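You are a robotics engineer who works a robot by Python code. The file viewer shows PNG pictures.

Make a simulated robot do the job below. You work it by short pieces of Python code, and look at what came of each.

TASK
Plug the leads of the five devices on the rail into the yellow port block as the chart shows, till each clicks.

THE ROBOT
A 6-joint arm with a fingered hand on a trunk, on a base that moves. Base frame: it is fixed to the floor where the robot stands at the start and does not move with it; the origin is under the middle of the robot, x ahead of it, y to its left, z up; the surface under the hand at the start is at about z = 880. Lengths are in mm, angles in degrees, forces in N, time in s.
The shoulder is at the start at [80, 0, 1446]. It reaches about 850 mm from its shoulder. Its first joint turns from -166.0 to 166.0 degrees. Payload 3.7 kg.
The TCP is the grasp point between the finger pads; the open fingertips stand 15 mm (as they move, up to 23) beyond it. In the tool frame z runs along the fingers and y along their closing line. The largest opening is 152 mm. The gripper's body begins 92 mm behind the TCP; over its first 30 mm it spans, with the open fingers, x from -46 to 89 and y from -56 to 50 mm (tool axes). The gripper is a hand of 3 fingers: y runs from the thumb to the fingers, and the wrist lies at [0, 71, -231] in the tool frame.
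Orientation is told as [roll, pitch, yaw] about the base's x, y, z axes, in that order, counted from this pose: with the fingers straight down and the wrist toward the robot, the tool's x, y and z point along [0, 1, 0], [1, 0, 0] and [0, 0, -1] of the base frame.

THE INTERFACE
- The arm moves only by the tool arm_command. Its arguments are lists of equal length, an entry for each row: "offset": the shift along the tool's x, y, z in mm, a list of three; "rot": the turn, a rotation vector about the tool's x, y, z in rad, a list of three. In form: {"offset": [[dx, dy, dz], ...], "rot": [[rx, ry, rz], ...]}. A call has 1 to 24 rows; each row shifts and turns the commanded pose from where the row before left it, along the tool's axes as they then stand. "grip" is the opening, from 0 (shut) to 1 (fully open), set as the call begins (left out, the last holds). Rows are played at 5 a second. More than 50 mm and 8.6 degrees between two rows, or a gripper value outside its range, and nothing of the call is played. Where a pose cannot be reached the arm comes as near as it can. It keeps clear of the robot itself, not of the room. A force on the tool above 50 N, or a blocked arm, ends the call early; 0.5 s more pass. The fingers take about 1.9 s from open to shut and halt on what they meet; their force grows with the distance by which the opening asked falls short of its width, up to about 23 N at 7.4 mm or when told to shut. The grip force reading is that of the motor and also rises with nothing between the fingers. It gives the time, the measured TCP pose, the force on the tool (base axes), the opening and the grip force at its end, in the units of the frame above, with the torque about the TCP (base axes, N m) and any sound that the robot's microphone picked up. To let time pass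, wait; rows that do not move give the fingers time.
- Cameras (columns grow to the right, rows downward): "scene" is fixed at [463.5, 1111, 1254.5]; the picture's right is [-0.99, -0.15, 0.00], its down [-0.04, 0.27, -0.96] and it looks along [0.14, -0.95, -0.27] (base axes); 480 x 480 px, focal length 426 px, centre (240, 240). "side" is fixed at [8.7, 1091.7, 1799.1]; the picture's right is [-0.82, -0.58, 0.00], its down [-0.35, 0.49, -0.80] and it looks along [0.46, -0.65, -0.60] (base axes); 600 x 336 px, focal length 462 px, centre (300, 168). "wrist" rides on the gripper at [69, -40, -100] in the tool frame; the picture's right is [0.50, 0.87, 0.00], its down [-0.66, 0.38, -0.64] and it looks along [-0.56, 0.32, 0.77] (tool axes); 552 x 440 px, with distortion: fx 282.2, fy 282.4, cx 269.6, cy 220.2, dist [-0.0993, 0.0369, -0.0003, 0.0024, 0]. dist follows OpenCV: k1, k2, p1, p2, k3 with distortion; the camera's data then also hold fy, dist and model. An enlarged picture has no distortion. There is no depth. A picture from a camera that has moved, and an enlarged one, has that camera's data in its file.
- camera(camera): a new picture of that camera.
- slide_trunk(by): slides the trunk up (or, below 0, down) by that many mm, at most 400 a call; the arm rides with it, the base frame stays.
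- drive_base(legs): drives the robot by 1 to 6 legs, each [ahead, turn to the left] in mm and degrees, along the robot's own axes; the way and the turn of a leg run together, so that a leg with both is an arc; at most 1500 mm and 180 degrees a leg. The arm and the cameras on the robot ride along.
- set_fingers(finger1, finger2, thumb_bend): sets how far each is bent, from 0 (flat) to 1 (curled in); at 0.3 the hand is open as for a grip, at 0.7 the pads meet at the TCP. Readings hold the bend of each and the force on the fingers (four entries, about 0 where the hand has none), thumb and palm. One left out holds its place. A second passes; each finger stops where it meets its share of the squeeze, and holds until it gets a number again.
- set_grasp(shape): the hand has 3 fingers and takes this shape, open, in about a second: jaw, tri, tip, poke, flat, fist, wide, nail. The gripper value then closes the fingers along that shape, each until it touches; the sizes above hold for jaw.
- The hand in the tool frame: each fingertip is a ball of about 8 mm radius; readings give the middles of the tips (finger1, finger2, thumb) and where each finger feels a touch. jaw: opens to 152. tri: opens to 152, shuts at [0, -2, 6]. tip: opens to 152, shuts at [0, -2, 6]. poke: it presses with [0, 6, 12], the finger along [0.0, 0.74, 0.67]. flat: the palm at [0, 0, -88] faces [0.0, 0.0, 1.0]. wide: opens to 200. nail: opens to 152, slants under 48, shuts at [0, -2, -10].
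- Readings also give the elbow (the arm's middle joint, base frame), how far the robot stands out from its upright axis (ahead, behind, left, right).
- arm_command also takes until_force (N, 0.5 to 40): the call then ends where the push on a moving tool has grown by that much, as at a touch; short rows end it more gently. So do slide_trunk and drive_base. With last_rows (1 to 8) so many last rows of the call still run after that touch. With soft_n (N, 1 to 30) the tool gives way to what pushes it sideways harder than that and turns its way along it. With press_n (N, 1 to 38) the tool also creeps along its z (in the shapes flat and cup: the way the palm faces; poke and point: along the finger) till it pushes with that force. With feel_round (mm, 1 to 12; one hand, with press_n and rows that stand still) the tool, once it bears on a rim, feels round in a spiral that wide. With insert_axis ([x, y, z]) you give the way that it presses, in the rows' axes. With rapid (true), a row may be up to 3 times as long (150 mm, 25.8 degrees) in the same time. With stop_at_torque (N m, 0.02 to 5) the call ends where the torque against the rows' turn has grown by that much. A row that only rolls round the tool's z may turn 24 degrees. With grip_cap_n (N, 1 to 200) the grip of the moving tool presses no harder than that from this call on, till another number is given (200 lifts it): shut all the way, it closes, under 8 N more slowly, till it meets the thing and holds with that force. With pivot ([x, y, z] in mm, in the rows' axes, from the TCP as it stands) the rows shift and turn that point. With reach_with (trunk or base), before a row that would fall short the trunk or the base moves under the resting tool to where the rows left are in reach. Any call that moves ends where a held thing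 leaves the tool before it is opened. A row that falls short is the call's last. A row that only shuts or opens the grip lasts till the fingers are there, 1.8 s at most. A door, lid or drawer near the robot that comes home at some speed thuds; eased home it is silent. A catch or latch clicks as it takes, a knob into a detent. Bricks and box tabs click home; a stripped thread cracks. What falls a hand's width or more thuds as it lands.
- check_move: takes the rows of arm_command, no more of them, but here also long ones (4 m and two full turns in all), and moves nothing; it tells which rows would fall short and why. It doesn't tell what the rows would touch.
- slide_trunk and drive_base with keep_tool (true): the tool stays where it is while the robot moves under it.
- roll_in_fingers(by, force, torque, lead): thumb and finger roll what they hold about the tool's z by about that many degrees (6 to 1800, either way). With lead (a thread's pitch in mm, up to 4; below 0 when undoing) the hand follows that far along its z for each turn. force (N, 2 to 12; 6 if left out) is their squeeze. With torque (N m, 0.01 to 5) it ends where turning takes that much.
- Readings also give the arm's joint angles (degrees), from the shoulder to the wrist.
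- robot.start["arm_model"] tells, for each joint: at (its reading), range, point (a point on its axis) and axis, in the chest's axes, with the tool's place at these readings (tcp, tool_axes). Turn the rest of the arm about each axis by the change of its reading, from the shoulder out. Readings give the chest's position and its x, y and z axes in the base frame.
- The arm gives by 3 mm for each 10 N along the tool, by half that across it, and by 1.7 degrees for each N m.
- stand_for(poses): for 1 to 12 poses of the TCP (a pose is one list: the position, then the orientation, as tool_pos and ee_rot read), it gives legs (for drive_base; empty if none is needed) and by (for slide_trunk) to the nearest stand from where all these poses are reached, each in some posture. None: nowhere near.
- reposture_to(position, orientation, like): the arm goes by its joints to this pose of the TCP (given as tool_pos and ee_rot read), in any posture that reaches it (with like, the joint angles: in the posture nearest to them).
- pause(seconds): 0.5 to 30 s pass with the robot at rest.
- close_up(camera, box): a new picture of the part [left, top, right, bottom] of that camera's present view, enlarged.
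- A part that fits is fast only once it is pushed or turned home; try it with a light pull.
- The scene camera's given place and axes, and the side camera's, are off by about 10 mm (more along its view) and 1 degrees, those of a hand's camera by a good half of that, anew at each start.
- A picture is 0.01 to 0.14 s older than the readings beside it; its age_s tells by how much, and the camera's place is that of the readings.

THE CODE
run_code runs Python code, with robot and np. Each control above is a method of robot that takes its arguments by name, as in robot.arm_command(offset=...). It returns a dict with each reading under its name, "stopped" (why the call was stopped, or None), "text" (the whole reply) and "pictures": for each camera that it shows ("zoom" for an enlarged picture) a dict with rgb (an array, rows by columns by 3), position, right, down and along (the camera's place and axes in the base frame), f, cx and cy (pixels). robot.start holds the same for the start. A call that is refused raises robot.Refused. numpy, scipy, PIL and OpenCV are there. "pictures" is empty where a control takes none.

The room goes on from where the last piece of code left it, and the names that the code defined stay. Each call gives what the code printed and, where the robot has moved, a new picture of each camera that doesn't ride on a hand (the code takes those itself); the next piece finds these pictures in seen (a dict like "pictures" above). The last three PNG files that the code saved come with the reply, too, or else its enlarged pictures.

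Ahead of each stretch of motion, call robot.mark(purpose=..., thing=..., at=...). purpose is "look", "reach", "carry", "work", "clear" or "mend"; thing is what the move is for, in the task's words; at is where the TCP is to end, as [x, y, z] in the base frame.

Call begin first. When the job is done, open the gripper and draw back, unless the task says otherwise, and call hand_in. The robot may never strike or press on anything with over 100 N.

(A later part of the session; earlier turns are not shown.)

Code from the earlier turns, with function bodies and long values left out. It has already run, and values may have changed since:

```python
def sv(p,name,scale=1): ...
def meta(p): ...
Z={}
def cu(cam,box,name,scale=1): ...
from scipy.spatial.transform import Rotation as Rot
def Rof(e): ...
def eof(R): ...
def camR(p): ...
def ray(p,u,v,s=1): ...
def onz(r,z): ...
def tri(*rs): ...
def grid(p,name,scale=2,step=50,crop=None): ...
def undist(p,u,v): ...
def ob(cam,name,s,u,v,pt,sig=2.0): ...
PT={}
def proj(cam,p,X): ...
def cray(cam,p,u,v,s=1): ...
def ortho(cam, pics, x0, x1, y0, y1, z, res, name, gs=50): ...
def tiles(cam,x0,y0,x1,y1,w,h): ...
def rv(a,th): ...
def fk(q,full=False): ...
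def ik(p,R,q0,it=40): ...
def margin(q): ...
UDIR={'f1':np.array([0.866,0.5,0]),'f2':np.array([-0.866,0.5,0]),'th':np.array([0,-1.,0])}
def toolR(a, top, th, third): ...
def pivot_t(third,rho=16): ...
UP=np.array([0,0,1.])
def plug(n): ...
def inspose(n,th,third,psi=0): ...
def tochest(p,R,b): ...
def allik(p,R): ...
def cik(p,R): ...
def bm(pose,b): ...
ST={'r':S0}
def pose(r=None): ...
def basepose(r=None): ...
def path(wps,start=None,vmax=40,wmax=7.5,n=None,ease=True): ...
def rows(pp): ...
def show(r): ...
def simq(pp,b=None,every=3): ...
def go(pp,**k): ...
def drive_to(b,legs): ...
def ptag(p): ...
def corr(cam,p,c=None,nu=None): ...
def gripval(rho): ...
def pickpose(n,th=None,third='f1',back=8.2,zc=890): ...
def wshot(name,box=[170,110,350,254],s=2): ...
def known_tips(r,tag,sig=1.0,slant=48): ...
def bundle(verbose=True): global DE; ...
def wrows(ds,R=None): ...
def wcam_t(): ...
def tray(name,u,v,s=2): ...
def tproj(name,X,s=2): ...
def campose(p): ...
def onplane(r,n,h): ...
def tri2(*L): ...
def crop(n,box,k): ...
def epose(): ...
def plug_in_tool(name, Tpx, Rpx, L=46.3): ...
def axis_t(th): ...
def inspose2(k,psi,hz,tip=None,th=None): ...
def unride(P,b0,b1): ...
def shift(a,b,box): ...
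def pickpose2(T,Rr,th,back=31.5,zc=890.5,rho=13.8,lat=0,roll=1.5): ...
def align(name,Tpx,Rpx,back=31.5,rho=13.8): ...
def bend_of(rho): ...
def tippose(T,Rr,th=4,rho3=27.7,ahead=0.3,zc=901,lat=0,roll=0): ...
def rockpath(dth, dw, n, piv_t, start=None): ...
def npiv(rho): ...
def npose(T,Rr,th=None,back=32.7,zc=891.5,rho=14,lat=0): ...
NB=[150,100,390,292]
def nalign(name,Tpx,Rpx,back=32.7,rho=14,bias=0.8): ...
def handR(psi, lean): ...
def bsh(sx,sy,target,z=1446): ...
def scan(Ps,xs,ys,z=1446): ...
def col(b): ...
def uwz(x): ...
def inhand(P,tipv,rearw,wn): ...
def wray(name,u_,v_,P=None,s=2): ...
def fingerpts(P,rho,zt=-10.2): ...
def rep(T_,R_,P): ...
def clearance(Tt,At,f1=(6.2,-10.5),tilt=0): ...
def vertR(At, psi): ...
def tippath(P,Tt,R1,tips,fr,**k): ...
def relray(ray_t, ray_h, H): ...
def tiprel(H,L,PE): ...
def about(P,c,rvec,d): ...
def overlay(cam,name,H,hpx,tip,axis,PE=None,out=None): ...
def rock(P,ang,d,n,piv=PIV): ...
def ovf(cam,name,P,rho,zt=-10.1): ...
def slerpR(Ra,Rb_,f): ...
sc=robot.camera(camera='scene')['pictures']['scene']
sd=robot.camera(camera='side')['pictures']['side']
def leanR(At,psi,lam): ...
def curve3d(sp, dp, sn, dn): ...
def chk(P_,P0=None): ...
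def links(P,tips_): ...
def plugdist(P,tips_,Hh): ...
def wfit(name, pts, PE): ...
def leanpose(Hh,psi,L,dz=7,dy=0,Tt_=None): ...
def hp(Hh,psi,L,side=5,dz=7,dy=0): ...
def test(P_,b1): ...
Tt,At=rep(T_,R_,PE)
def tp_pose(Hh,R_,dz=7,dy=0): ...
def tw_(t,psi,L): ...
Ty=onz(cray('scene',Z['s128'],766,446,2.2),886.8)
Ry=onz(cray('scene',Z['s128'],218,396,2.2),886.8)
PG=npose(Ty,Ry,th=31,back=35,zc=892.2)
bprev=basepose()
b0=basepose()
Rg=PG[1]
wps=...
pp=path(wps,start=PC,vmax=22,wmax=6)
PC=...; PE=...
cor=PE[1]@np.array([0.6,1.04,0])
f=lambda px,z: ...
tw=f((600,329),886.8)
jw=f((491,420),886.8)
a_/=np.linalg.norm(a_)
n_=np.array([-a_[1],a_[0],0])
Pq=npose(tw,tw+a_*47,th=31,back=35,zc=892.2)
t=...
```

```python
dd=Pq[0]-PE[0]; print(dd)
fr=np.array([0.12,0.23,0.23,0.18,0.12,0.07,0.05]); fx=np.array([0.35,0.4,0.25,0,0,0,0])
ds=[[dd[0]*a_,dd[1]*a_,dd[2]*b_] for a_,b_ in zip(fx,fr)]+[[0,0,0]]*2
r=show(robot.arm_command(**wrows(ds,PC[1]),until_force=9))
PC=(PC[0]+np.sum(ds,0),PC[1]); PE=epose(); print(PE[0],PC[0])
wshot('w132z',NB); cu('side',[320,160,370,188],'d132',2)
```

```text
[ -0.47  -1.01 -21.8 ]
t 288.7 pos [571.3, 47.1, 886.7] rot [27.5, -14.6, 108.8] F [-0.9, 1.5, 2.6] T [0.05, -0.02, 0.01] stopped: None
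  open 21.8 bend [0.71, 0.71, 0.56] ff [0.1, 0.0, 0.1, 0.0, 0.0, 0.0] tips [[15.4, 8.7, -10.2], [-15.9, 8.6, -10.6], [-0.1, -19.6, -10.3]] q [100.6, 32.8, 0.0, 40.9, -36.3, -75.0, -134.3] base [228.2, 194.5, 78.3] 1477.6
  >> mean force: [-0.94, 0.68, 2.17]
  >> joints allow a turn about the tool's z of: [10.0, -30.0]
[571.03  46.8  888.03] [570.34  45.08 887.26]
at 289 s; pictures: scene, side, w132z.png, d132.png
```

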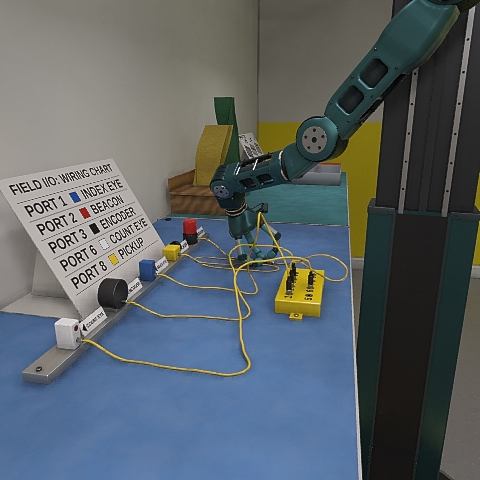

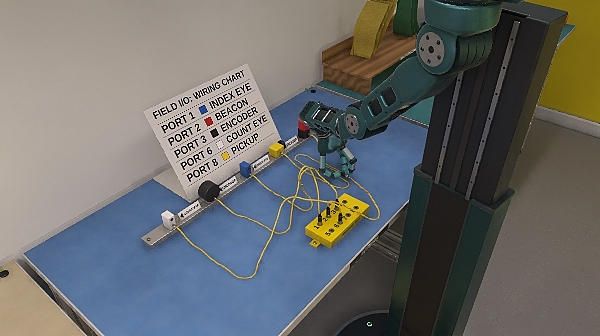

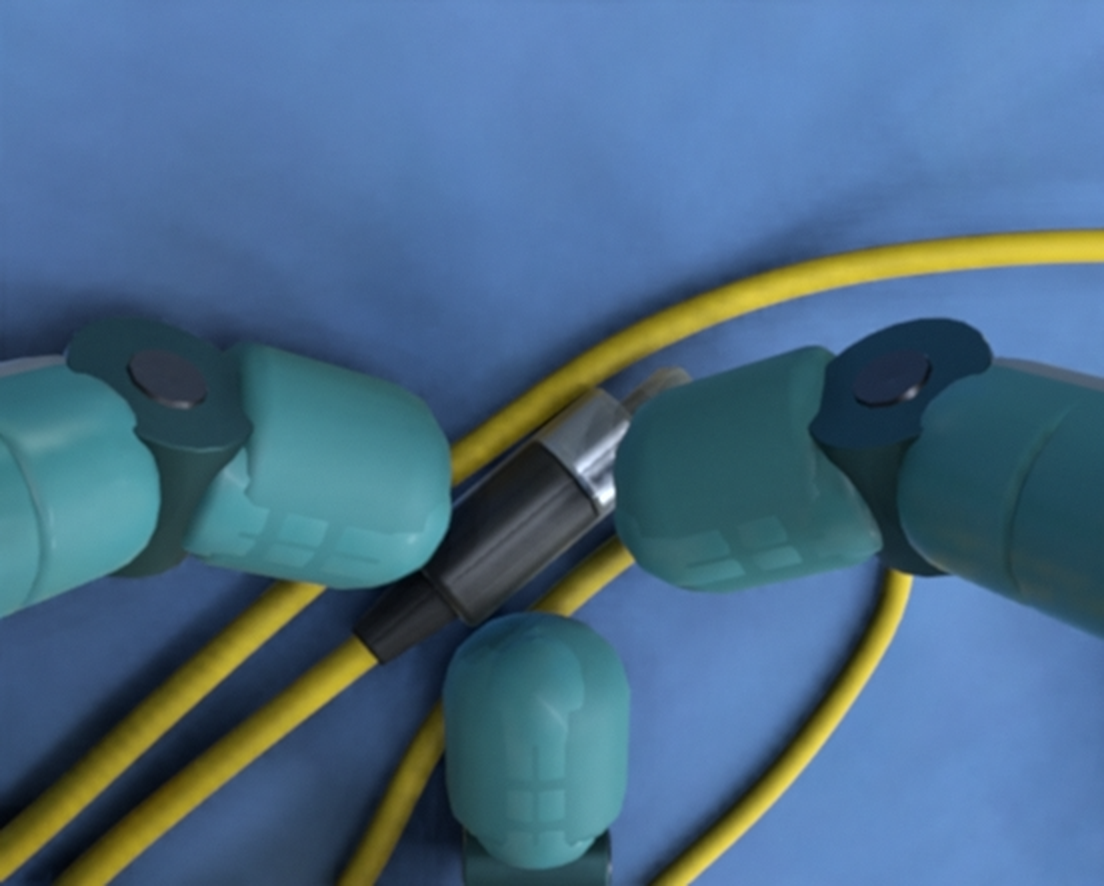

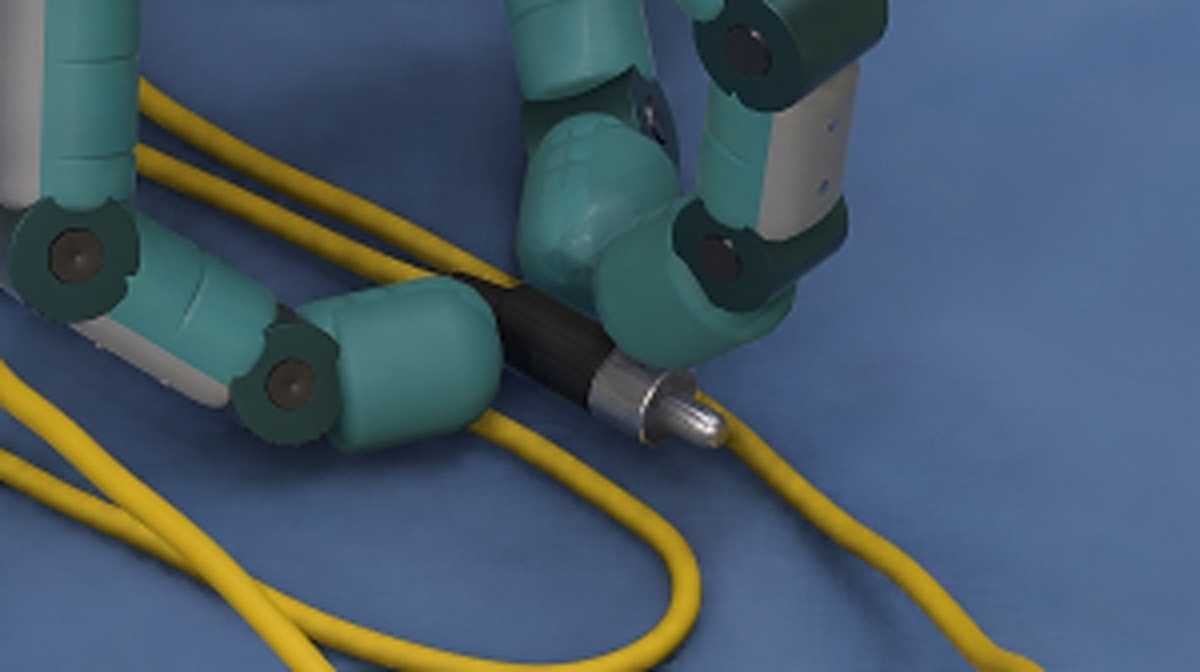

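```python
ds=[[0.3,-0.6,-0.4],[0.3,-0.5,-0.6],[0,0,-0.3],[0,0,0]]
r=show(robot.arm_command(**wrows(ds,PC[1])))
PC=(PC[0]+np.sum(ds,0),PC[1])
if r['wrist_force'][2]<7:
    ds=[[0,0,-0.3],[0,0,-0.3],[0,0,0],[0,0,0],[0,0,0]]
    r=show(robot.arm_command(**wrows(ds,PC[1]),grip=0,grip_cap_n=10))
    PC=(PC[0]+np.sum(ds,0),PC[1]); PE=epose(); print(PE[0])
wshot('w133z',NB); cu('side',[320,160,370,188],'d133',2)
```

```text
t 289.8 pos [571.1, 46.7, 886.4] rot [27.5, -14.8, 108.9] F [-1.7, 3.0, 6.9] T [0.13, -0.12, 0.09] stopped: None
  open 21.8 bend [0.71, 0.71, 0.56] ff [0.0, 0.0, 0.0, 0.0, 0.0, 0.1] tips [[15.4, 8.7, -10.2], [-15.9, 8.6, -10.6], [-0.1, -19.6, -10.3]] q [100.8, 33.1, 0.0, 40.4, -36.2, -74.7, -134.3] base [228.2, 194.5, 78.3] 1478.9
  >> joints allow a turn about the tool's z of: [10.0, -30.0]
t 291.6 pos [571.7, 46.3, 887.1] rot [27.5, -14.8, 108.9] F [-1.3, 2.8, 6.4] T [0.1, -0.12, 0.06] stopped: None
  open 9.5 bend [0.77, 0.71, 0.61] ff [0.1, 7.8, 0.0, 0.0, 9.5, 0.1] tips [[5.0, 2.4, -13.6], [-15.9, 8.6, -10.6], [-0.5, -11.3, -10.5]] q [100.7, 33.0, 0.0, 40.3, -36.2, -74.6, -134.3] base [228.2, 194.5, 78.3] 1478.9
  >> mean force: [-1.51, 3.72, 5.79]
  >> touch: [-, [-13.7, 2.4, -3.6], [-4.0, -6.4, -4.8]]
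  >> joints allow a turn about the tool's z of: [10.0, -30.0]
[571.62  46.64 887.66]
at 292 s; pictures: scene, side, w133z.png, d133.png
```

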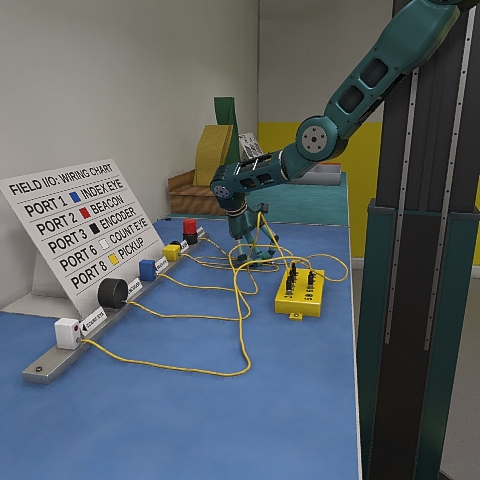

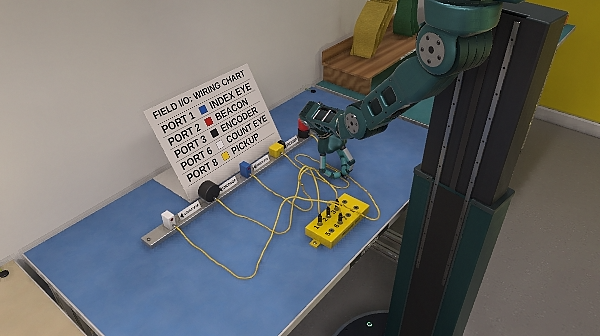

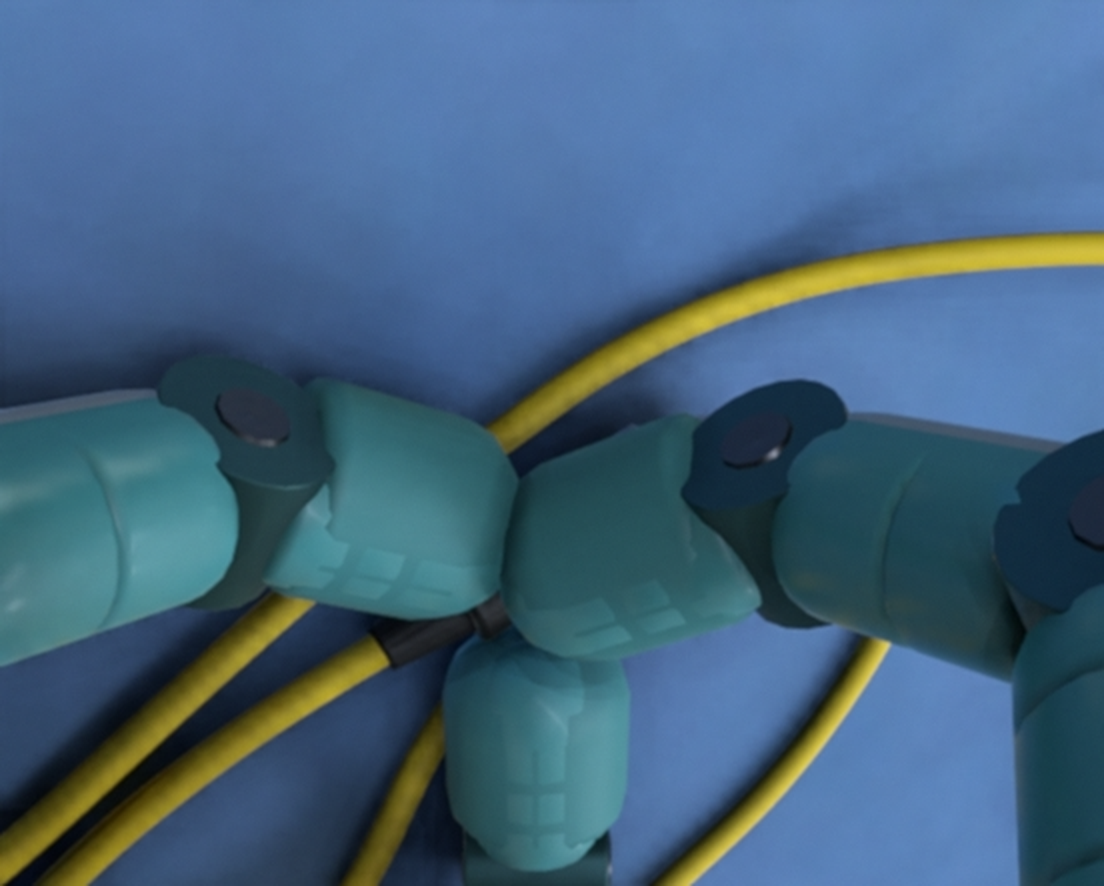

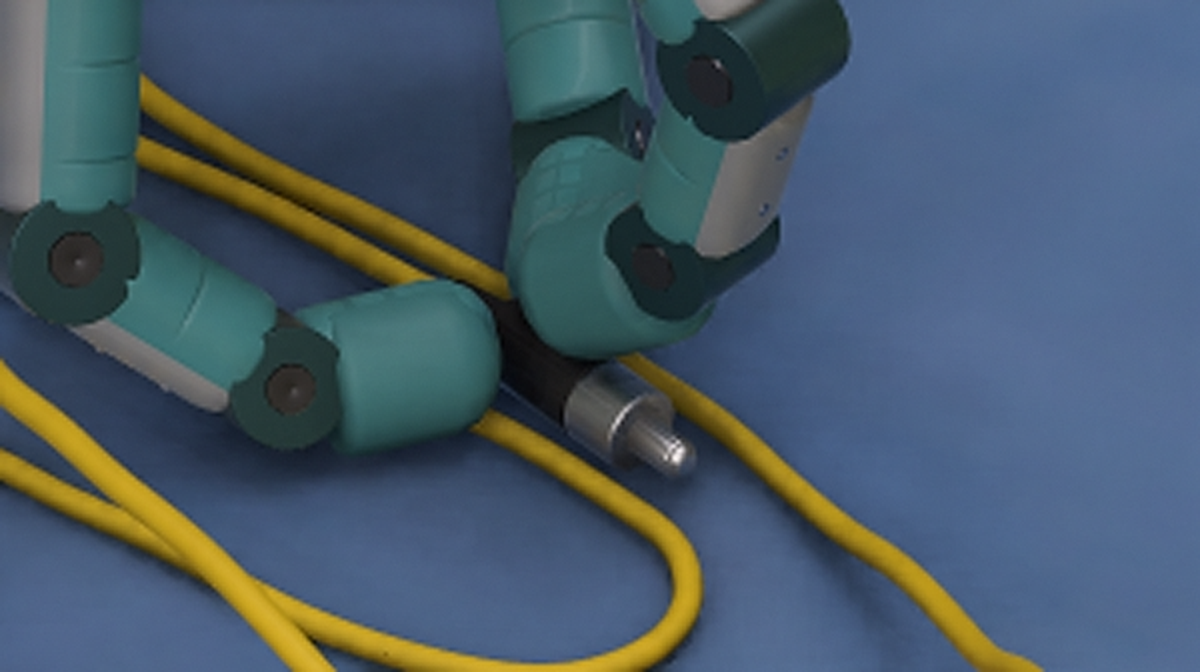

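```python
robot.mark(purpose='carry',thing="pickup's plug",at=[571,46,909])
ds=[[-0.3,0.6,1.0],[-0.3,0.6,1.3],[0,0.3,1.5],[0,0,2],[0,0,3],[0,0,4],[0,0,5],[0,0,4],[0,0,2],[0,0,0],[0,0,0]]
r=show(robot.arm_command(**wrows(ds,PC[1])))
PC=(PC[0]+np.sum(ds,0),PC[1]); PE=epose(); print(PE[0])
wshot('w134z',NB); cu('scene',[240,234,280,274],'s134',2.2); cu('side',[320,155,370,183],'d134',2)
```

```text
t 293.9 pos [571.8, 46.8, 909.2] rot [27.6, -14.6, 108.7] F [-0.1, -0.7, 0.1] T [0.0, 0.03, -0.01] stopped: None
  open 8.8 bend [0.77, 0.71, 0.61] ff [0.0, 8.5, 0.0, 0.1, 11.6, 0.0] tips [[4.4, 2.5, -13.0], [-16.0, 8.9, -9.9], [-0.5, -11.3, -10.5]] q [100.6, 30.5, 0.0, 50.1, -35.5, -80.7, -138.4] base [228.2, 194.5, 78.3] 1477.6
  >> mean force: [-0.3, -0.25, 0.02]
  >> touch: [-, [-13.5, 2.2, -2.8], [-3.4, -5.6, -3.9]]
  >> joints allow a turn about the tool's z of: [20.0, -30.0]
[571.51  46.81 909.63]
at 294 s; pictures: scene, side, w134z.png, s134.png, d134.png
```

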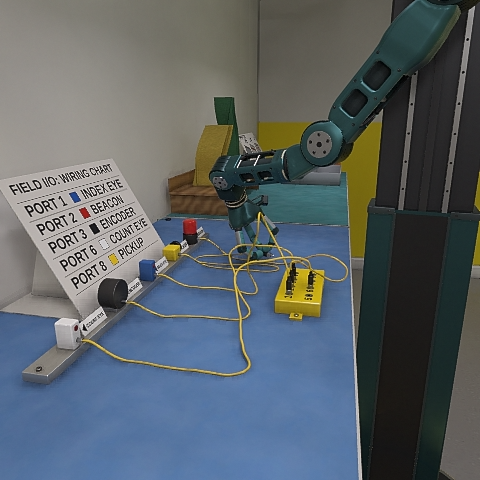

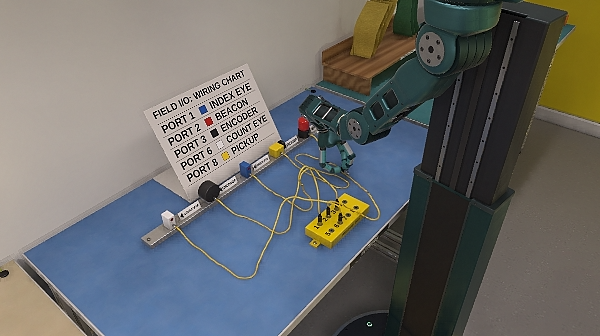

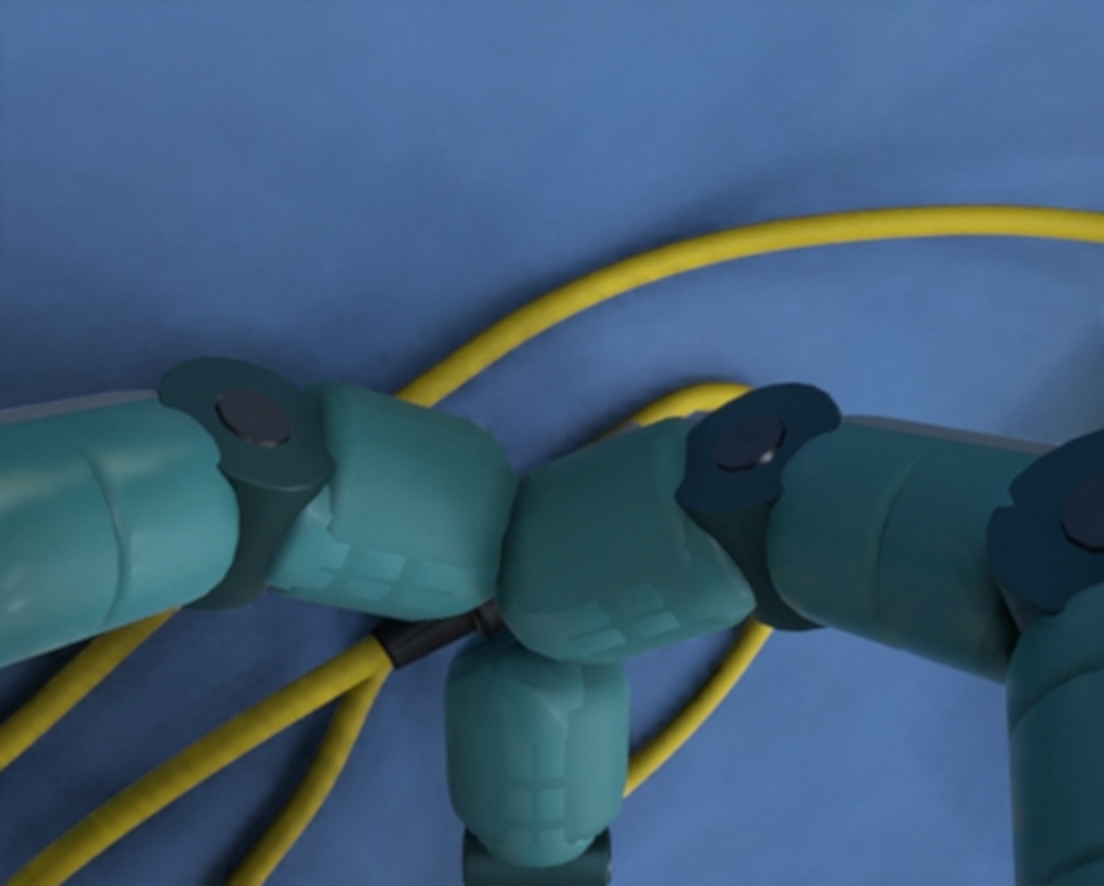

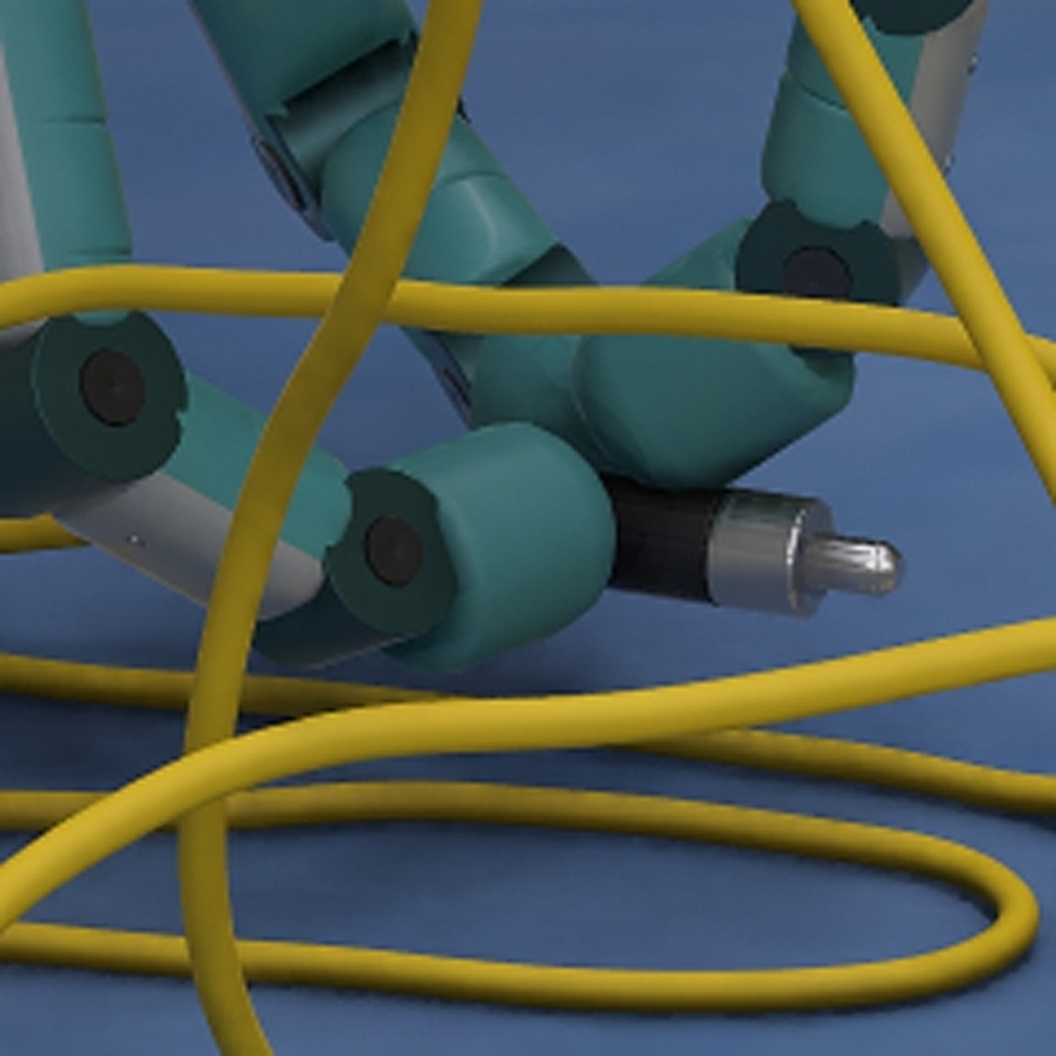

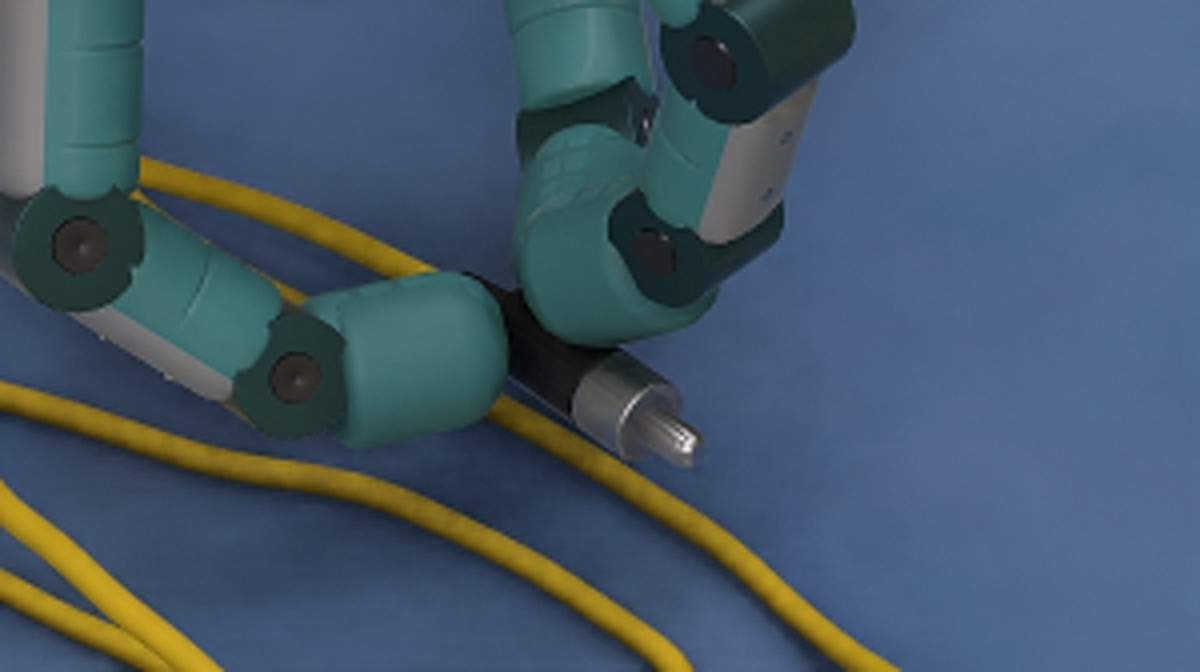

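```python
import inspect
import os
print(os.getcwd())
print([k for k in Z if '134' in k], list(Z)[-10:])
sv(Z['s134'],'s134.png',2.2); sv(Z['d134'],'d134.png',2); sv(Z['w134z'],'w134z.png',2)
```

```text
/workdir/runs/start0
['w134z', 's134', 'd134'] ['w131z', 's131', 'd131', 'w132z', 'd132', 'w133z', 'd133', 'w134z', 's134', 'd134']
at 294 s; pictures: s134.png, d134.png, w134z.png
```

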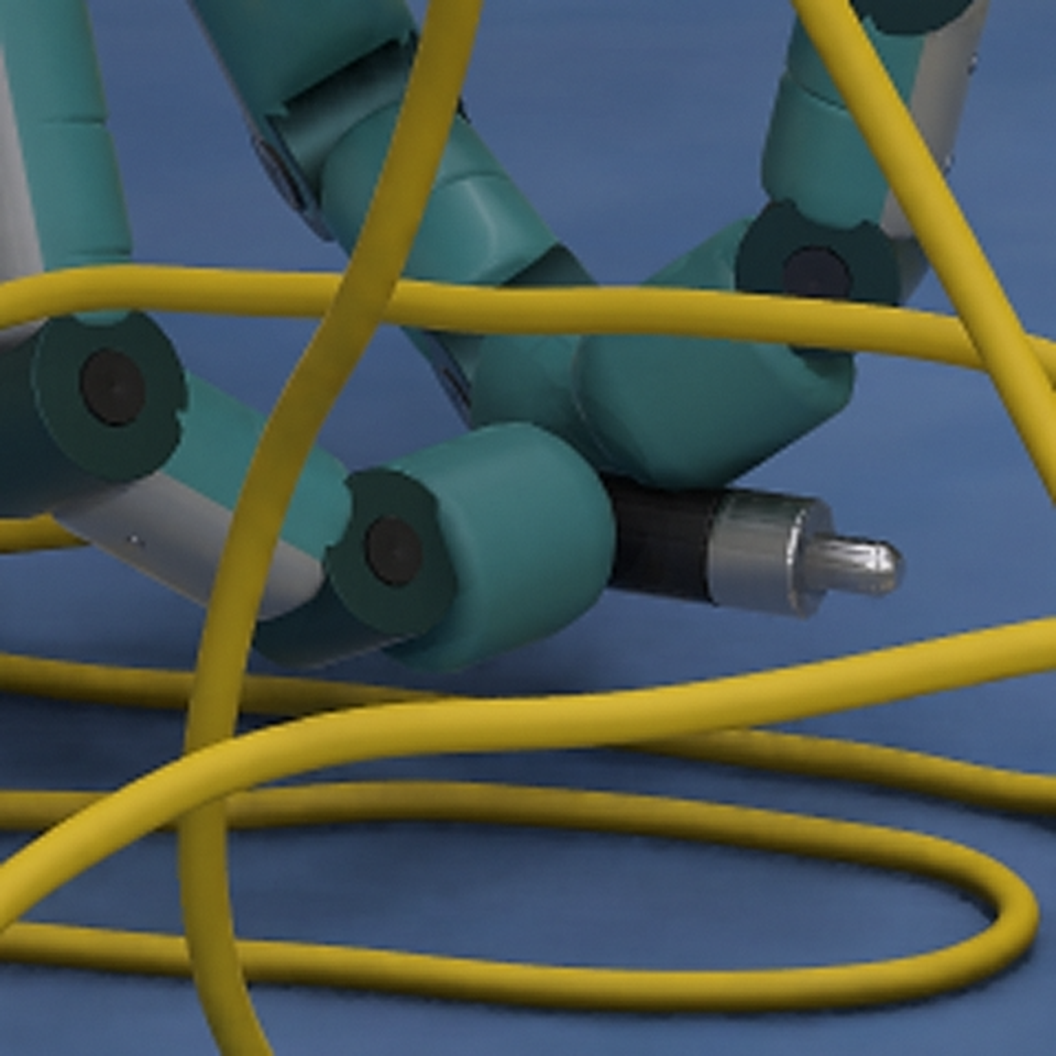

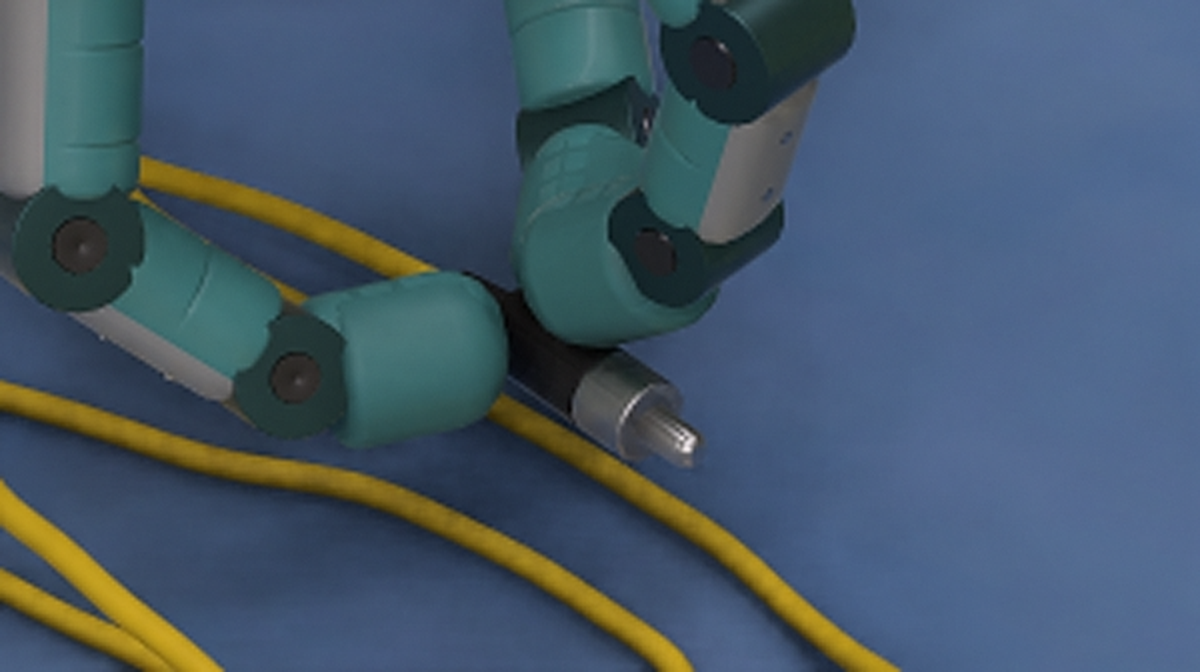

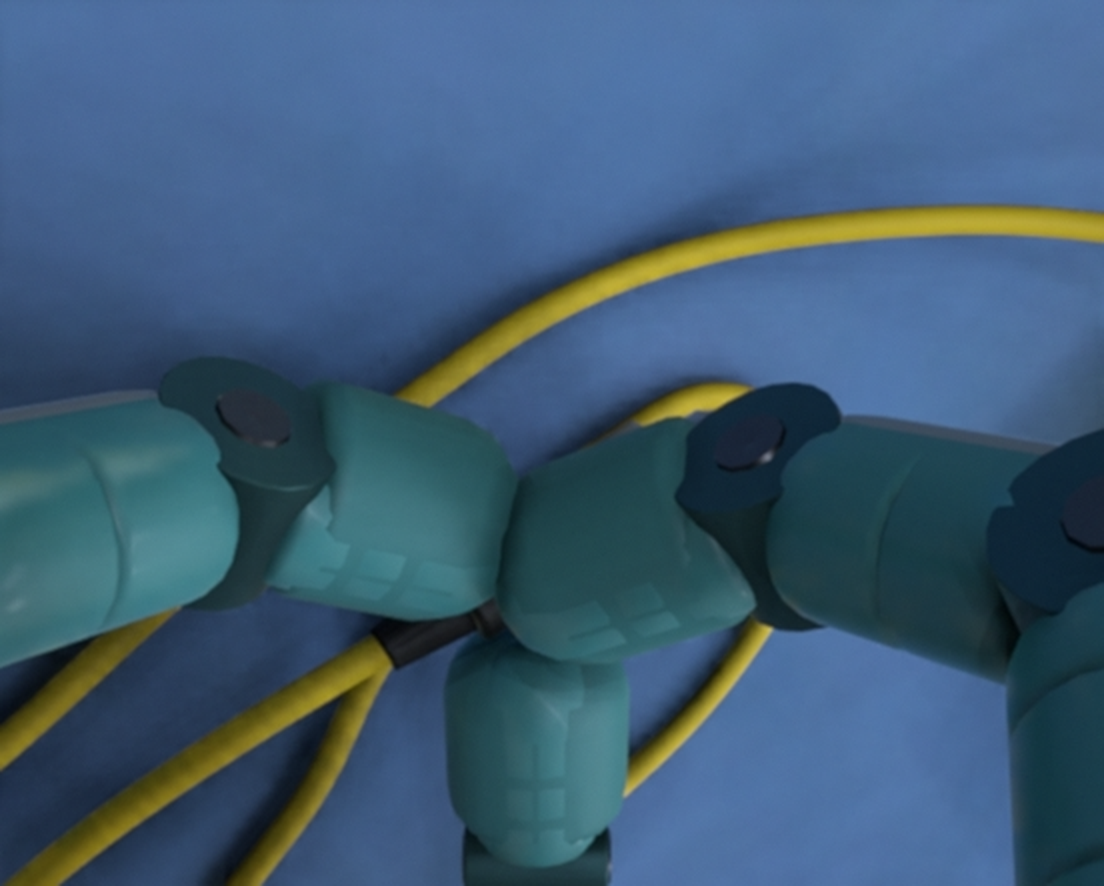

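```python
T_,res=tri2(('scene','s134',905,566,2.2),('side','d134',692,450,2)); print(T_,res)
o,d=wray('w134z',384,650,PE)
# rear: on the wrist ray, 47 from tip
ss=np.linspace(60,200,1401); X=o+ss[:,None]*d; e=np.abs(np.linalg.norm(X-T_,axis=1)-47)
for i in np.where((e[1:-1]<e[:-2])&(e[1:-1]<=e[2:]))[0]+1: print(X[i],e[i], proj('scene',Z['s134'],X[i])*2.2, proj('side',Z['d134'],X[i])*2)
# axis from the planes of the two fixed views
def plane(cam,n,a,b,s):
    o,d1=cray(cam,Z[n],*a,s); _,d2=cray(cam,Z[n],*b,s); nn=np.cross(d1,d2); return nn/np.linalg.norm(nn)
n1=plane('scene','s134',(905,566),(612,532),2.2); n2=plane('side','d134',(692,450),(520,332),2)
a=np.cross(n1,n2); a/=np.linalg.norm(a); a*=np.sign(-a[0]); print(a)
Rr=T_-47*a; print(Rr, tproj('w134z',(Rr-PE[0])@PE[1]))
print('old',Tt,At)
rep(T_,Rr,PE)
R2,res=tri(wray('w134z',384,650,PE),(T_,-a)); print(R2,res); rep(T_,R2,PE)
print(ST['r']['fingertips'],ST['r']['finger forces'])
```

```text
[549.13  59.03 909.33] [np.float64(0.38377978474365154), np.float64(0.3837797847437186)]
[594.19  44.91 905.89] 0.3433225779591851 [460.68 531.48] [454.87 301.91]
[-0.95  0.3   0.03]
[593.92  44.85 907.87] [391.48 655.45]
old [17.68 12.71 10.95] [0.73 0.49 0.47]
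tip [20.3  9.1 12.5] rear [-20.2   1.  -10.1] len 47.0 theta 29 side 10 tip past ball line 34.9 ball above axis 5.0
[594.14  44.36 907.61] [np.float64(0.4669151170415739), np.float64(0.46691511704159416)]
tip [20.3  9.1 12.5] rear [-20.5   0.6 -10. ] len 47.4 theta 29 side 10 tip past ball line 34.9 ball above axis 5.2
[[4.4, 2.5, -13.0], [-16.0, 8.9, -9.9], [-0.5, -11.3, -10.5]] [0.0, 8.5, 0.0, 0.1, 11.6, 0.0]
at 294 s; pictures: none, as the robot has not moved
```

```python
TtW,AtW=Tt.copy(),At.copy()
print(uwz(TtW).round(1),uwz(AtW).round(2))
Tt,At=rep(T_,(Rr+R2)/2,PE); print(Tt,At)
H=PT['P8'].copy(); H8=H
print(proj('scene',sc,H),proj('side',sd,H),proj('scene',sc,PE[0]),proj('side',sd,PE[0]))
cu('scene',[170,180,330,340],'s135',2.2); cu('side',[240,90,440,202],'d135',2)
p=robot.camera(camera='wrist')['pictures']['wrist']; sv(p,'w135.png',2); Z['w135']=p
```

```text
[21.7  2.2 11. ] [0.88 0.06 0.47]
tip [20.3  9.1 12.5] rear [-20.3   0.8 -10.1] len 47.2 theta 29 side 10 tip past ball line 34.9 ball above axis 5.1
[12.98 18.05 12.48] [0.66 0.58 0.48]
[313.01 274.35] [356.14 207.57] [266.   253.38] [344.78 169.4 ]
at 294 s; pictures: s135.png, d135.png, w135.png
```

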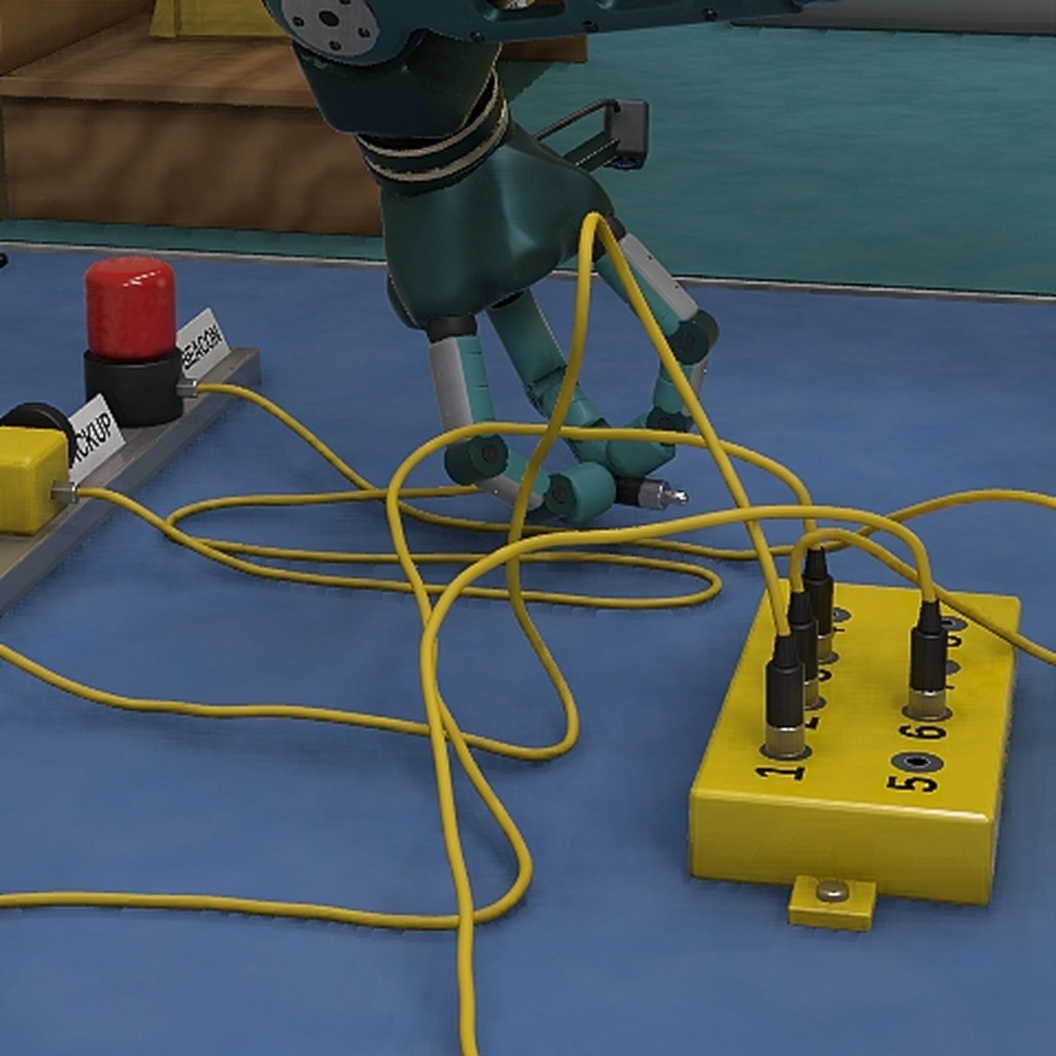

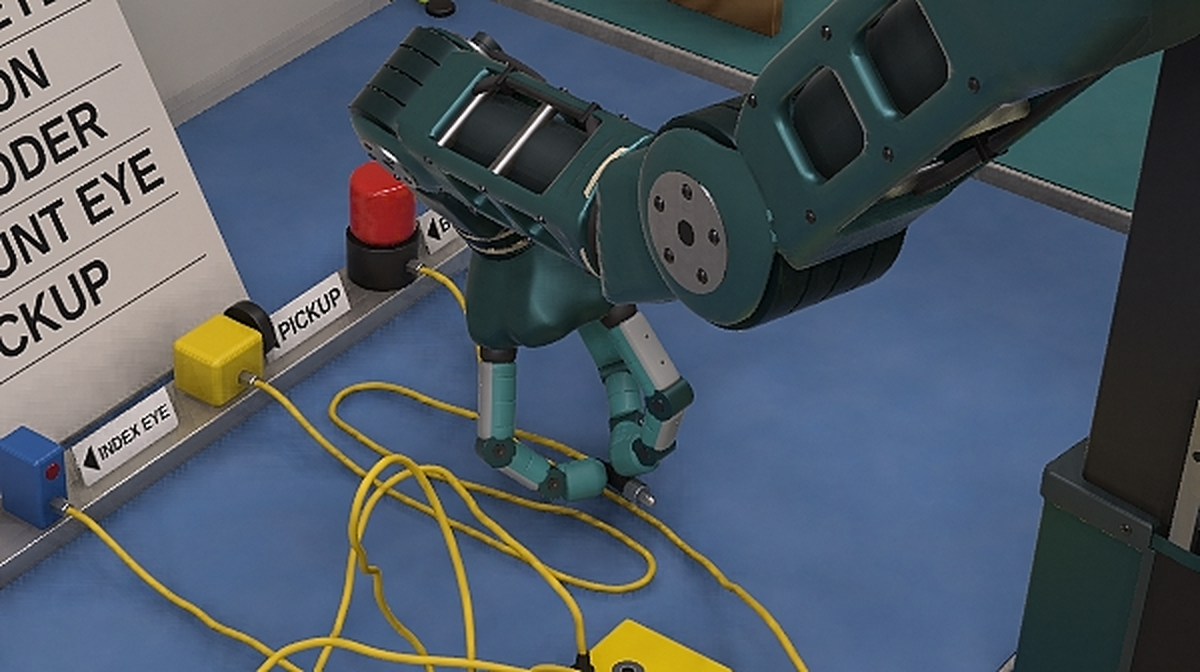

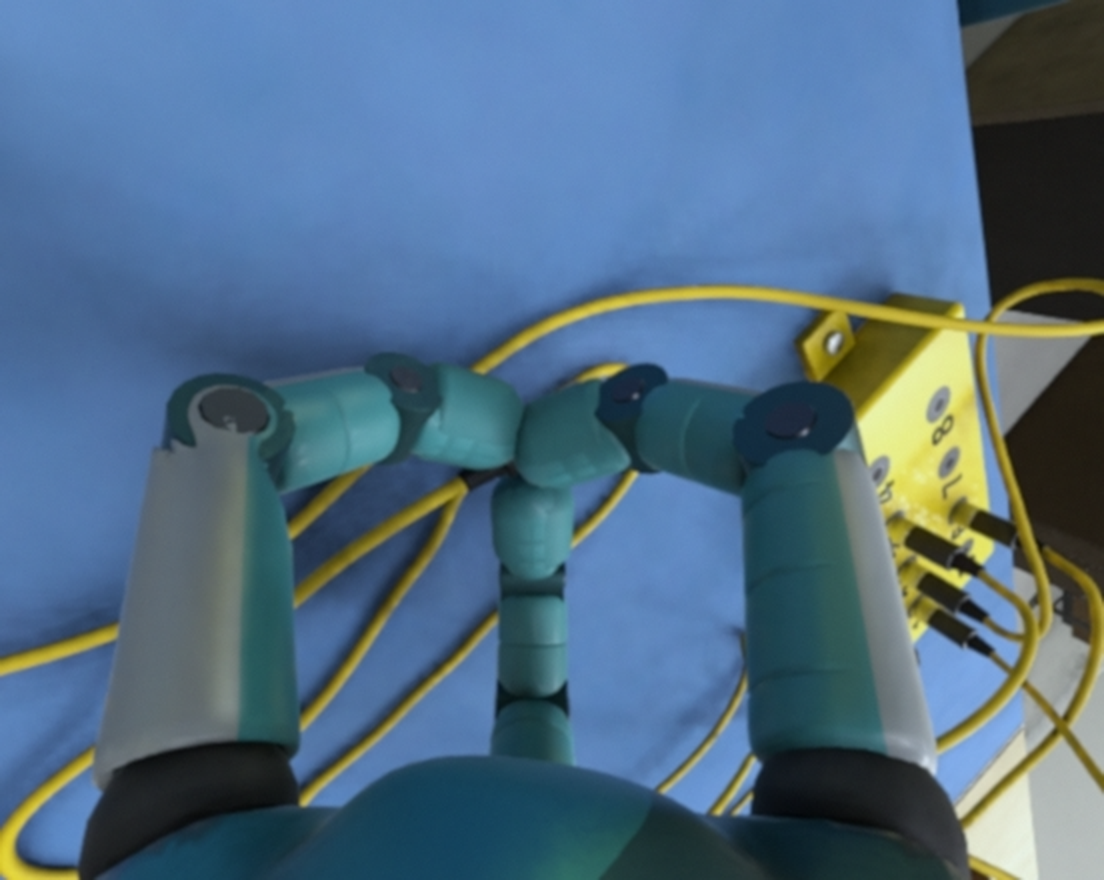

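```python
LEAD=np.array([(496,263,958),(490,258,967),(477,248,959),(464,233,945),(448,219,930),(428,204,912),(411,197,903),(384,189,905),(377,191,919),(394,180,944),(412,169,950),(434,151,946),(456,130,935),(476,104,916),(497,78,897),(523,57,886)],float)
def dens(C,n=8): return np.concatenate([np.linspace(a,b,n,endpoint=False) for a,b in zip(C[:-1],C[1:])])
LD=dens(LEAD)
tips_=np.array(ST['r']['fingertips'])
def leaddist(P,tips_,LD=LD):
    L_=links(P,tips_); res={}
    for k,v in L_.items():
        X=dens(np.array(v),10); D=np.linalg.norm(X[:,None]-LD[None],axis=2); i,j=np.unravel_index(D.argmin(),D.shape)
        res[k]=(round(D.min()-12.5),int(X[i,2]-LD[j,2]))
    return res
def hR(psi,L,sg=0):
    R_=handR(psi,L); ax=np.array([np.cos(np.radians(psi)),np.sin(np.radians(psi)),0])
    return Rot.from_rotvec(-ax*np.radians(sg)).as_matrix()@R_
for psi in (-20,-15,-10,-5):
  for L,sg in ((42,0),(42,5),(42,10),(44,5)):
    R_=hR(psi,L,sg); P=tp_pose(H,R_,-3); a=R_@At
    lo={k:round(min(np.array(v)[:,2])-10.5-H[2],1) for k,v in links(P,tips_).items()}
    print(psi,L,sg,test(P,b0),'lean %.0f'%np.degrees(np.arccos(-a[2])),(-a).round(2),plugdist(P,tips_,PT['P3']),leaddist(P,tips_),lo)
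```

```text
-20 42 0 (29, 55, -36, 'ok') lean 21 [ 0.24 -0.28  0.93] {'f1': np.float64(51.3), 'f2': np.float64(16.4), 'th': np.float64(56.0)} {'f1': (0, 2), 'f2': (16, 16), 'th': (-1, 8)} {'f1': np.float64(3.0), 'f2': np.float64(23.0), 'th': np.float64(21.2)}
-20 42 5 (31, 47, -34, 'ok') lean 20 [ 0.27 -0.2   0.94] {'f1': np.float64(49.0), 'f2': np.float64(12.7), 'th': np.float64(53.2)} {'f1': (2, 0), 'f2': (12, 16), 'th': (4, 9)} {'f1': np.float64(3.7), 'f2': np.float64(22.3), 'th': np.float64(22.7)}
-20 42 10 (24, 41, -32, 'BODY') lean 19 [ 0.3  -0.12  0.95] {'f1': np.float64(46.8), 'f2': np.float64(9.3), 'th': np.float64(50.3)} {'f1': (4, 0), 'f2': (6, 11), 'th': (8, 12)} {'f1': np.float64(4.3), 'f2': np.float64(21.3), 'th': np.float64(23.9)}
-20 44 5 (28, 44, -35, 'BODY') lean 18 [ 0.24 -0.19  0.95] {'f1': np.float64(49.6), 'f2': np.float64(13.8), 'th': np.float64(53.6)} {'f1': (2, 1), 'f2': (11, 16), 'th': (3, 10)} {'f1': np.float64(1.6), 'f2': np.float64(22.5), 'th': np.float64(22.8)}
-15 42 0 (27, 65, -38, 'ok') lean 21 [ 0.26 -0.25  0.93] {'f1': np.float64(51.3), 'f2': np.float64(16.8), 'th': np.float64(55.1)} {'f1': (-5, 0), 'f2': (15, 15), 'th': (1, 9)} {'f1': np.float64(3.0), 'f2': np.float64(23.0), 'th': np.float64(21.2)}
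-15 42 5 (29, 52, -37, 'ok') lean 20 [ 0.28 -0.17  0.94] {'f1': np.float64(49.1), 'f2': np.float64(13.6), 'th': np.float64(52.4)} {'f1': (-3, 0), 'f2': (10, 13), 'th': (5, 11)} {'f1': np.float64(3.7), 'f2': np.float64(22.3), 'th': np.float64(22.7)}
-15 42 10 (31, 44, -35, 'BODY') lean 19 [ 0.31 -0.09  0.95] {'f1': np.float64(47.0), 'f2': np.float64(10.9), 'th': np.float64(49.6)} {'f1': (-1, 1), 'f2': (5, 13), 'th': (9, 11)} {'f1': np.float64(4.3), 'f2': np.float64(21.3), 'th': np.float64(23.9)}
-15 44 5 (29, 49, -37, 'ok') lean 18 [ 0.25 -0.17  0.95] {'f1': np.float64(49.7), 'f2': np.float64(14.8), 'th': np.float64(52.9)} {'f1': (-4, 1), 'f2': (10, 13), 'th': (5, 9)} {'f1': np.float64(1.6), 'f2': np.float64(22.5), 'th': np.float64(22.8)}
-10 42 0 (26, 80, -40, 'BODY') lean 21 [ 0.28 -0.23  0.93] {'f1': np.float64(51.2), 'f2': np.float64(17.5), 'th': np.float64(54.1)} {'f1': (-9, 0), 'f2': (14, 15), 'th': (4, 9)} {'f1': np.float64(3.0), 'f2': np.float64(23.0), 'th': np.float64(21.2)}
-10 42 5 (27, 63, -39, 'ok') lean 20 [ 0.3  -0.15  0.94] {'f1': np.float64(49.2), 'f2': np.float64(14.8), 'th': np.float64(51.5)} {'f1': (-8, 0), 'f2': (9, 13), 'th': (7, 10)} {'f1': np.float64(3.7), 'f2': np.float64(22.3), 'th': np.float64(22.7)}
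-10 42 10 (28, 49, -37, 'ok') lean 19 [ 0.31 -0.07  0.95] {'f1': np.float64(47.2), 'f2': np.float64(12.7), 'th': np.float64(48.8)} {'f1': (-6, 1), 'f2': (4, 10), 'th': (11, 11)} {'f1': np.float64(4.3), 'f2': np.float64(21.3), 'th': np.float64(23.9)}
-10 44 5 (26, 60, -39, 'ok') lean 18 [ 0.27 -0.14  0.95] {'f1': np.float64(49.9), 'f2': np.float64(16.2), 'th': np.float64(52.0)} {'f1': (-8, -1), 'f2': (8, 13), 'th': (7, 10)} {'f1': np.float64(1.6), 'f2': np.float64(22.5), 'th': np.float64(22.8)}
-5 42 0 (25, 102, -40, 'BODY') lean 21 [ 0.3  -0.2   0.93] {'f1': np.float64(51.1), 'f2': np.float64(18.5), 'th': np.float64(53.0)} {'f1': (-9, 0), 'f2': (12, 14), 'th': (6, 11)} {'f1': np.float64(3.0), 'f2': np.float64(23.0), 'th': np.float64(21.2)}
-5 42 5 (25, 80, -40, 'ok') lean 20 [ 0.31 -0.12  0.94] {'f1': np.float64(49.2), 'f2': np.float64(16.3), 'th': np.float64(50.5)} {'f1': (-10, 1), 'f2': (8, 12), 'th': (10, 12)} {'f1': np.float64(3.7), 'f2': np.float64(22.3), 'th': np.float64(22.7)}
-5 42 10 (26, 60, -39, 'ok') lean 19 [ 0.32 -0.04  0.95] {'f1': np.float64(47.3), 'f2': np.float64(14.7), 'th': np.float64(47.9)} {'f1': (-10, -2), 'f2': (3, 9), 'th': (13, 12)} {'f1': np.float64(4.3), 'f2': np.float64(21.3), 'th': np.float64(23.9)}
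-5 44 5 (25, 81, -40, 'BODY') lean 18 [ 0.28 -0.12  0.95] {'f1': np.float64(49.9), 'f2': np.float64(17.8), 'th': np.float64(51.1)} {'f1': (-10, 0), 'f2': (7, 12), 'th': (9, 10)} {'f1': np.float64(1.6), 'f2': np.float64(22.5), 'th': np.float64(22.8)}
at 294 s; pictures: scene, side
```

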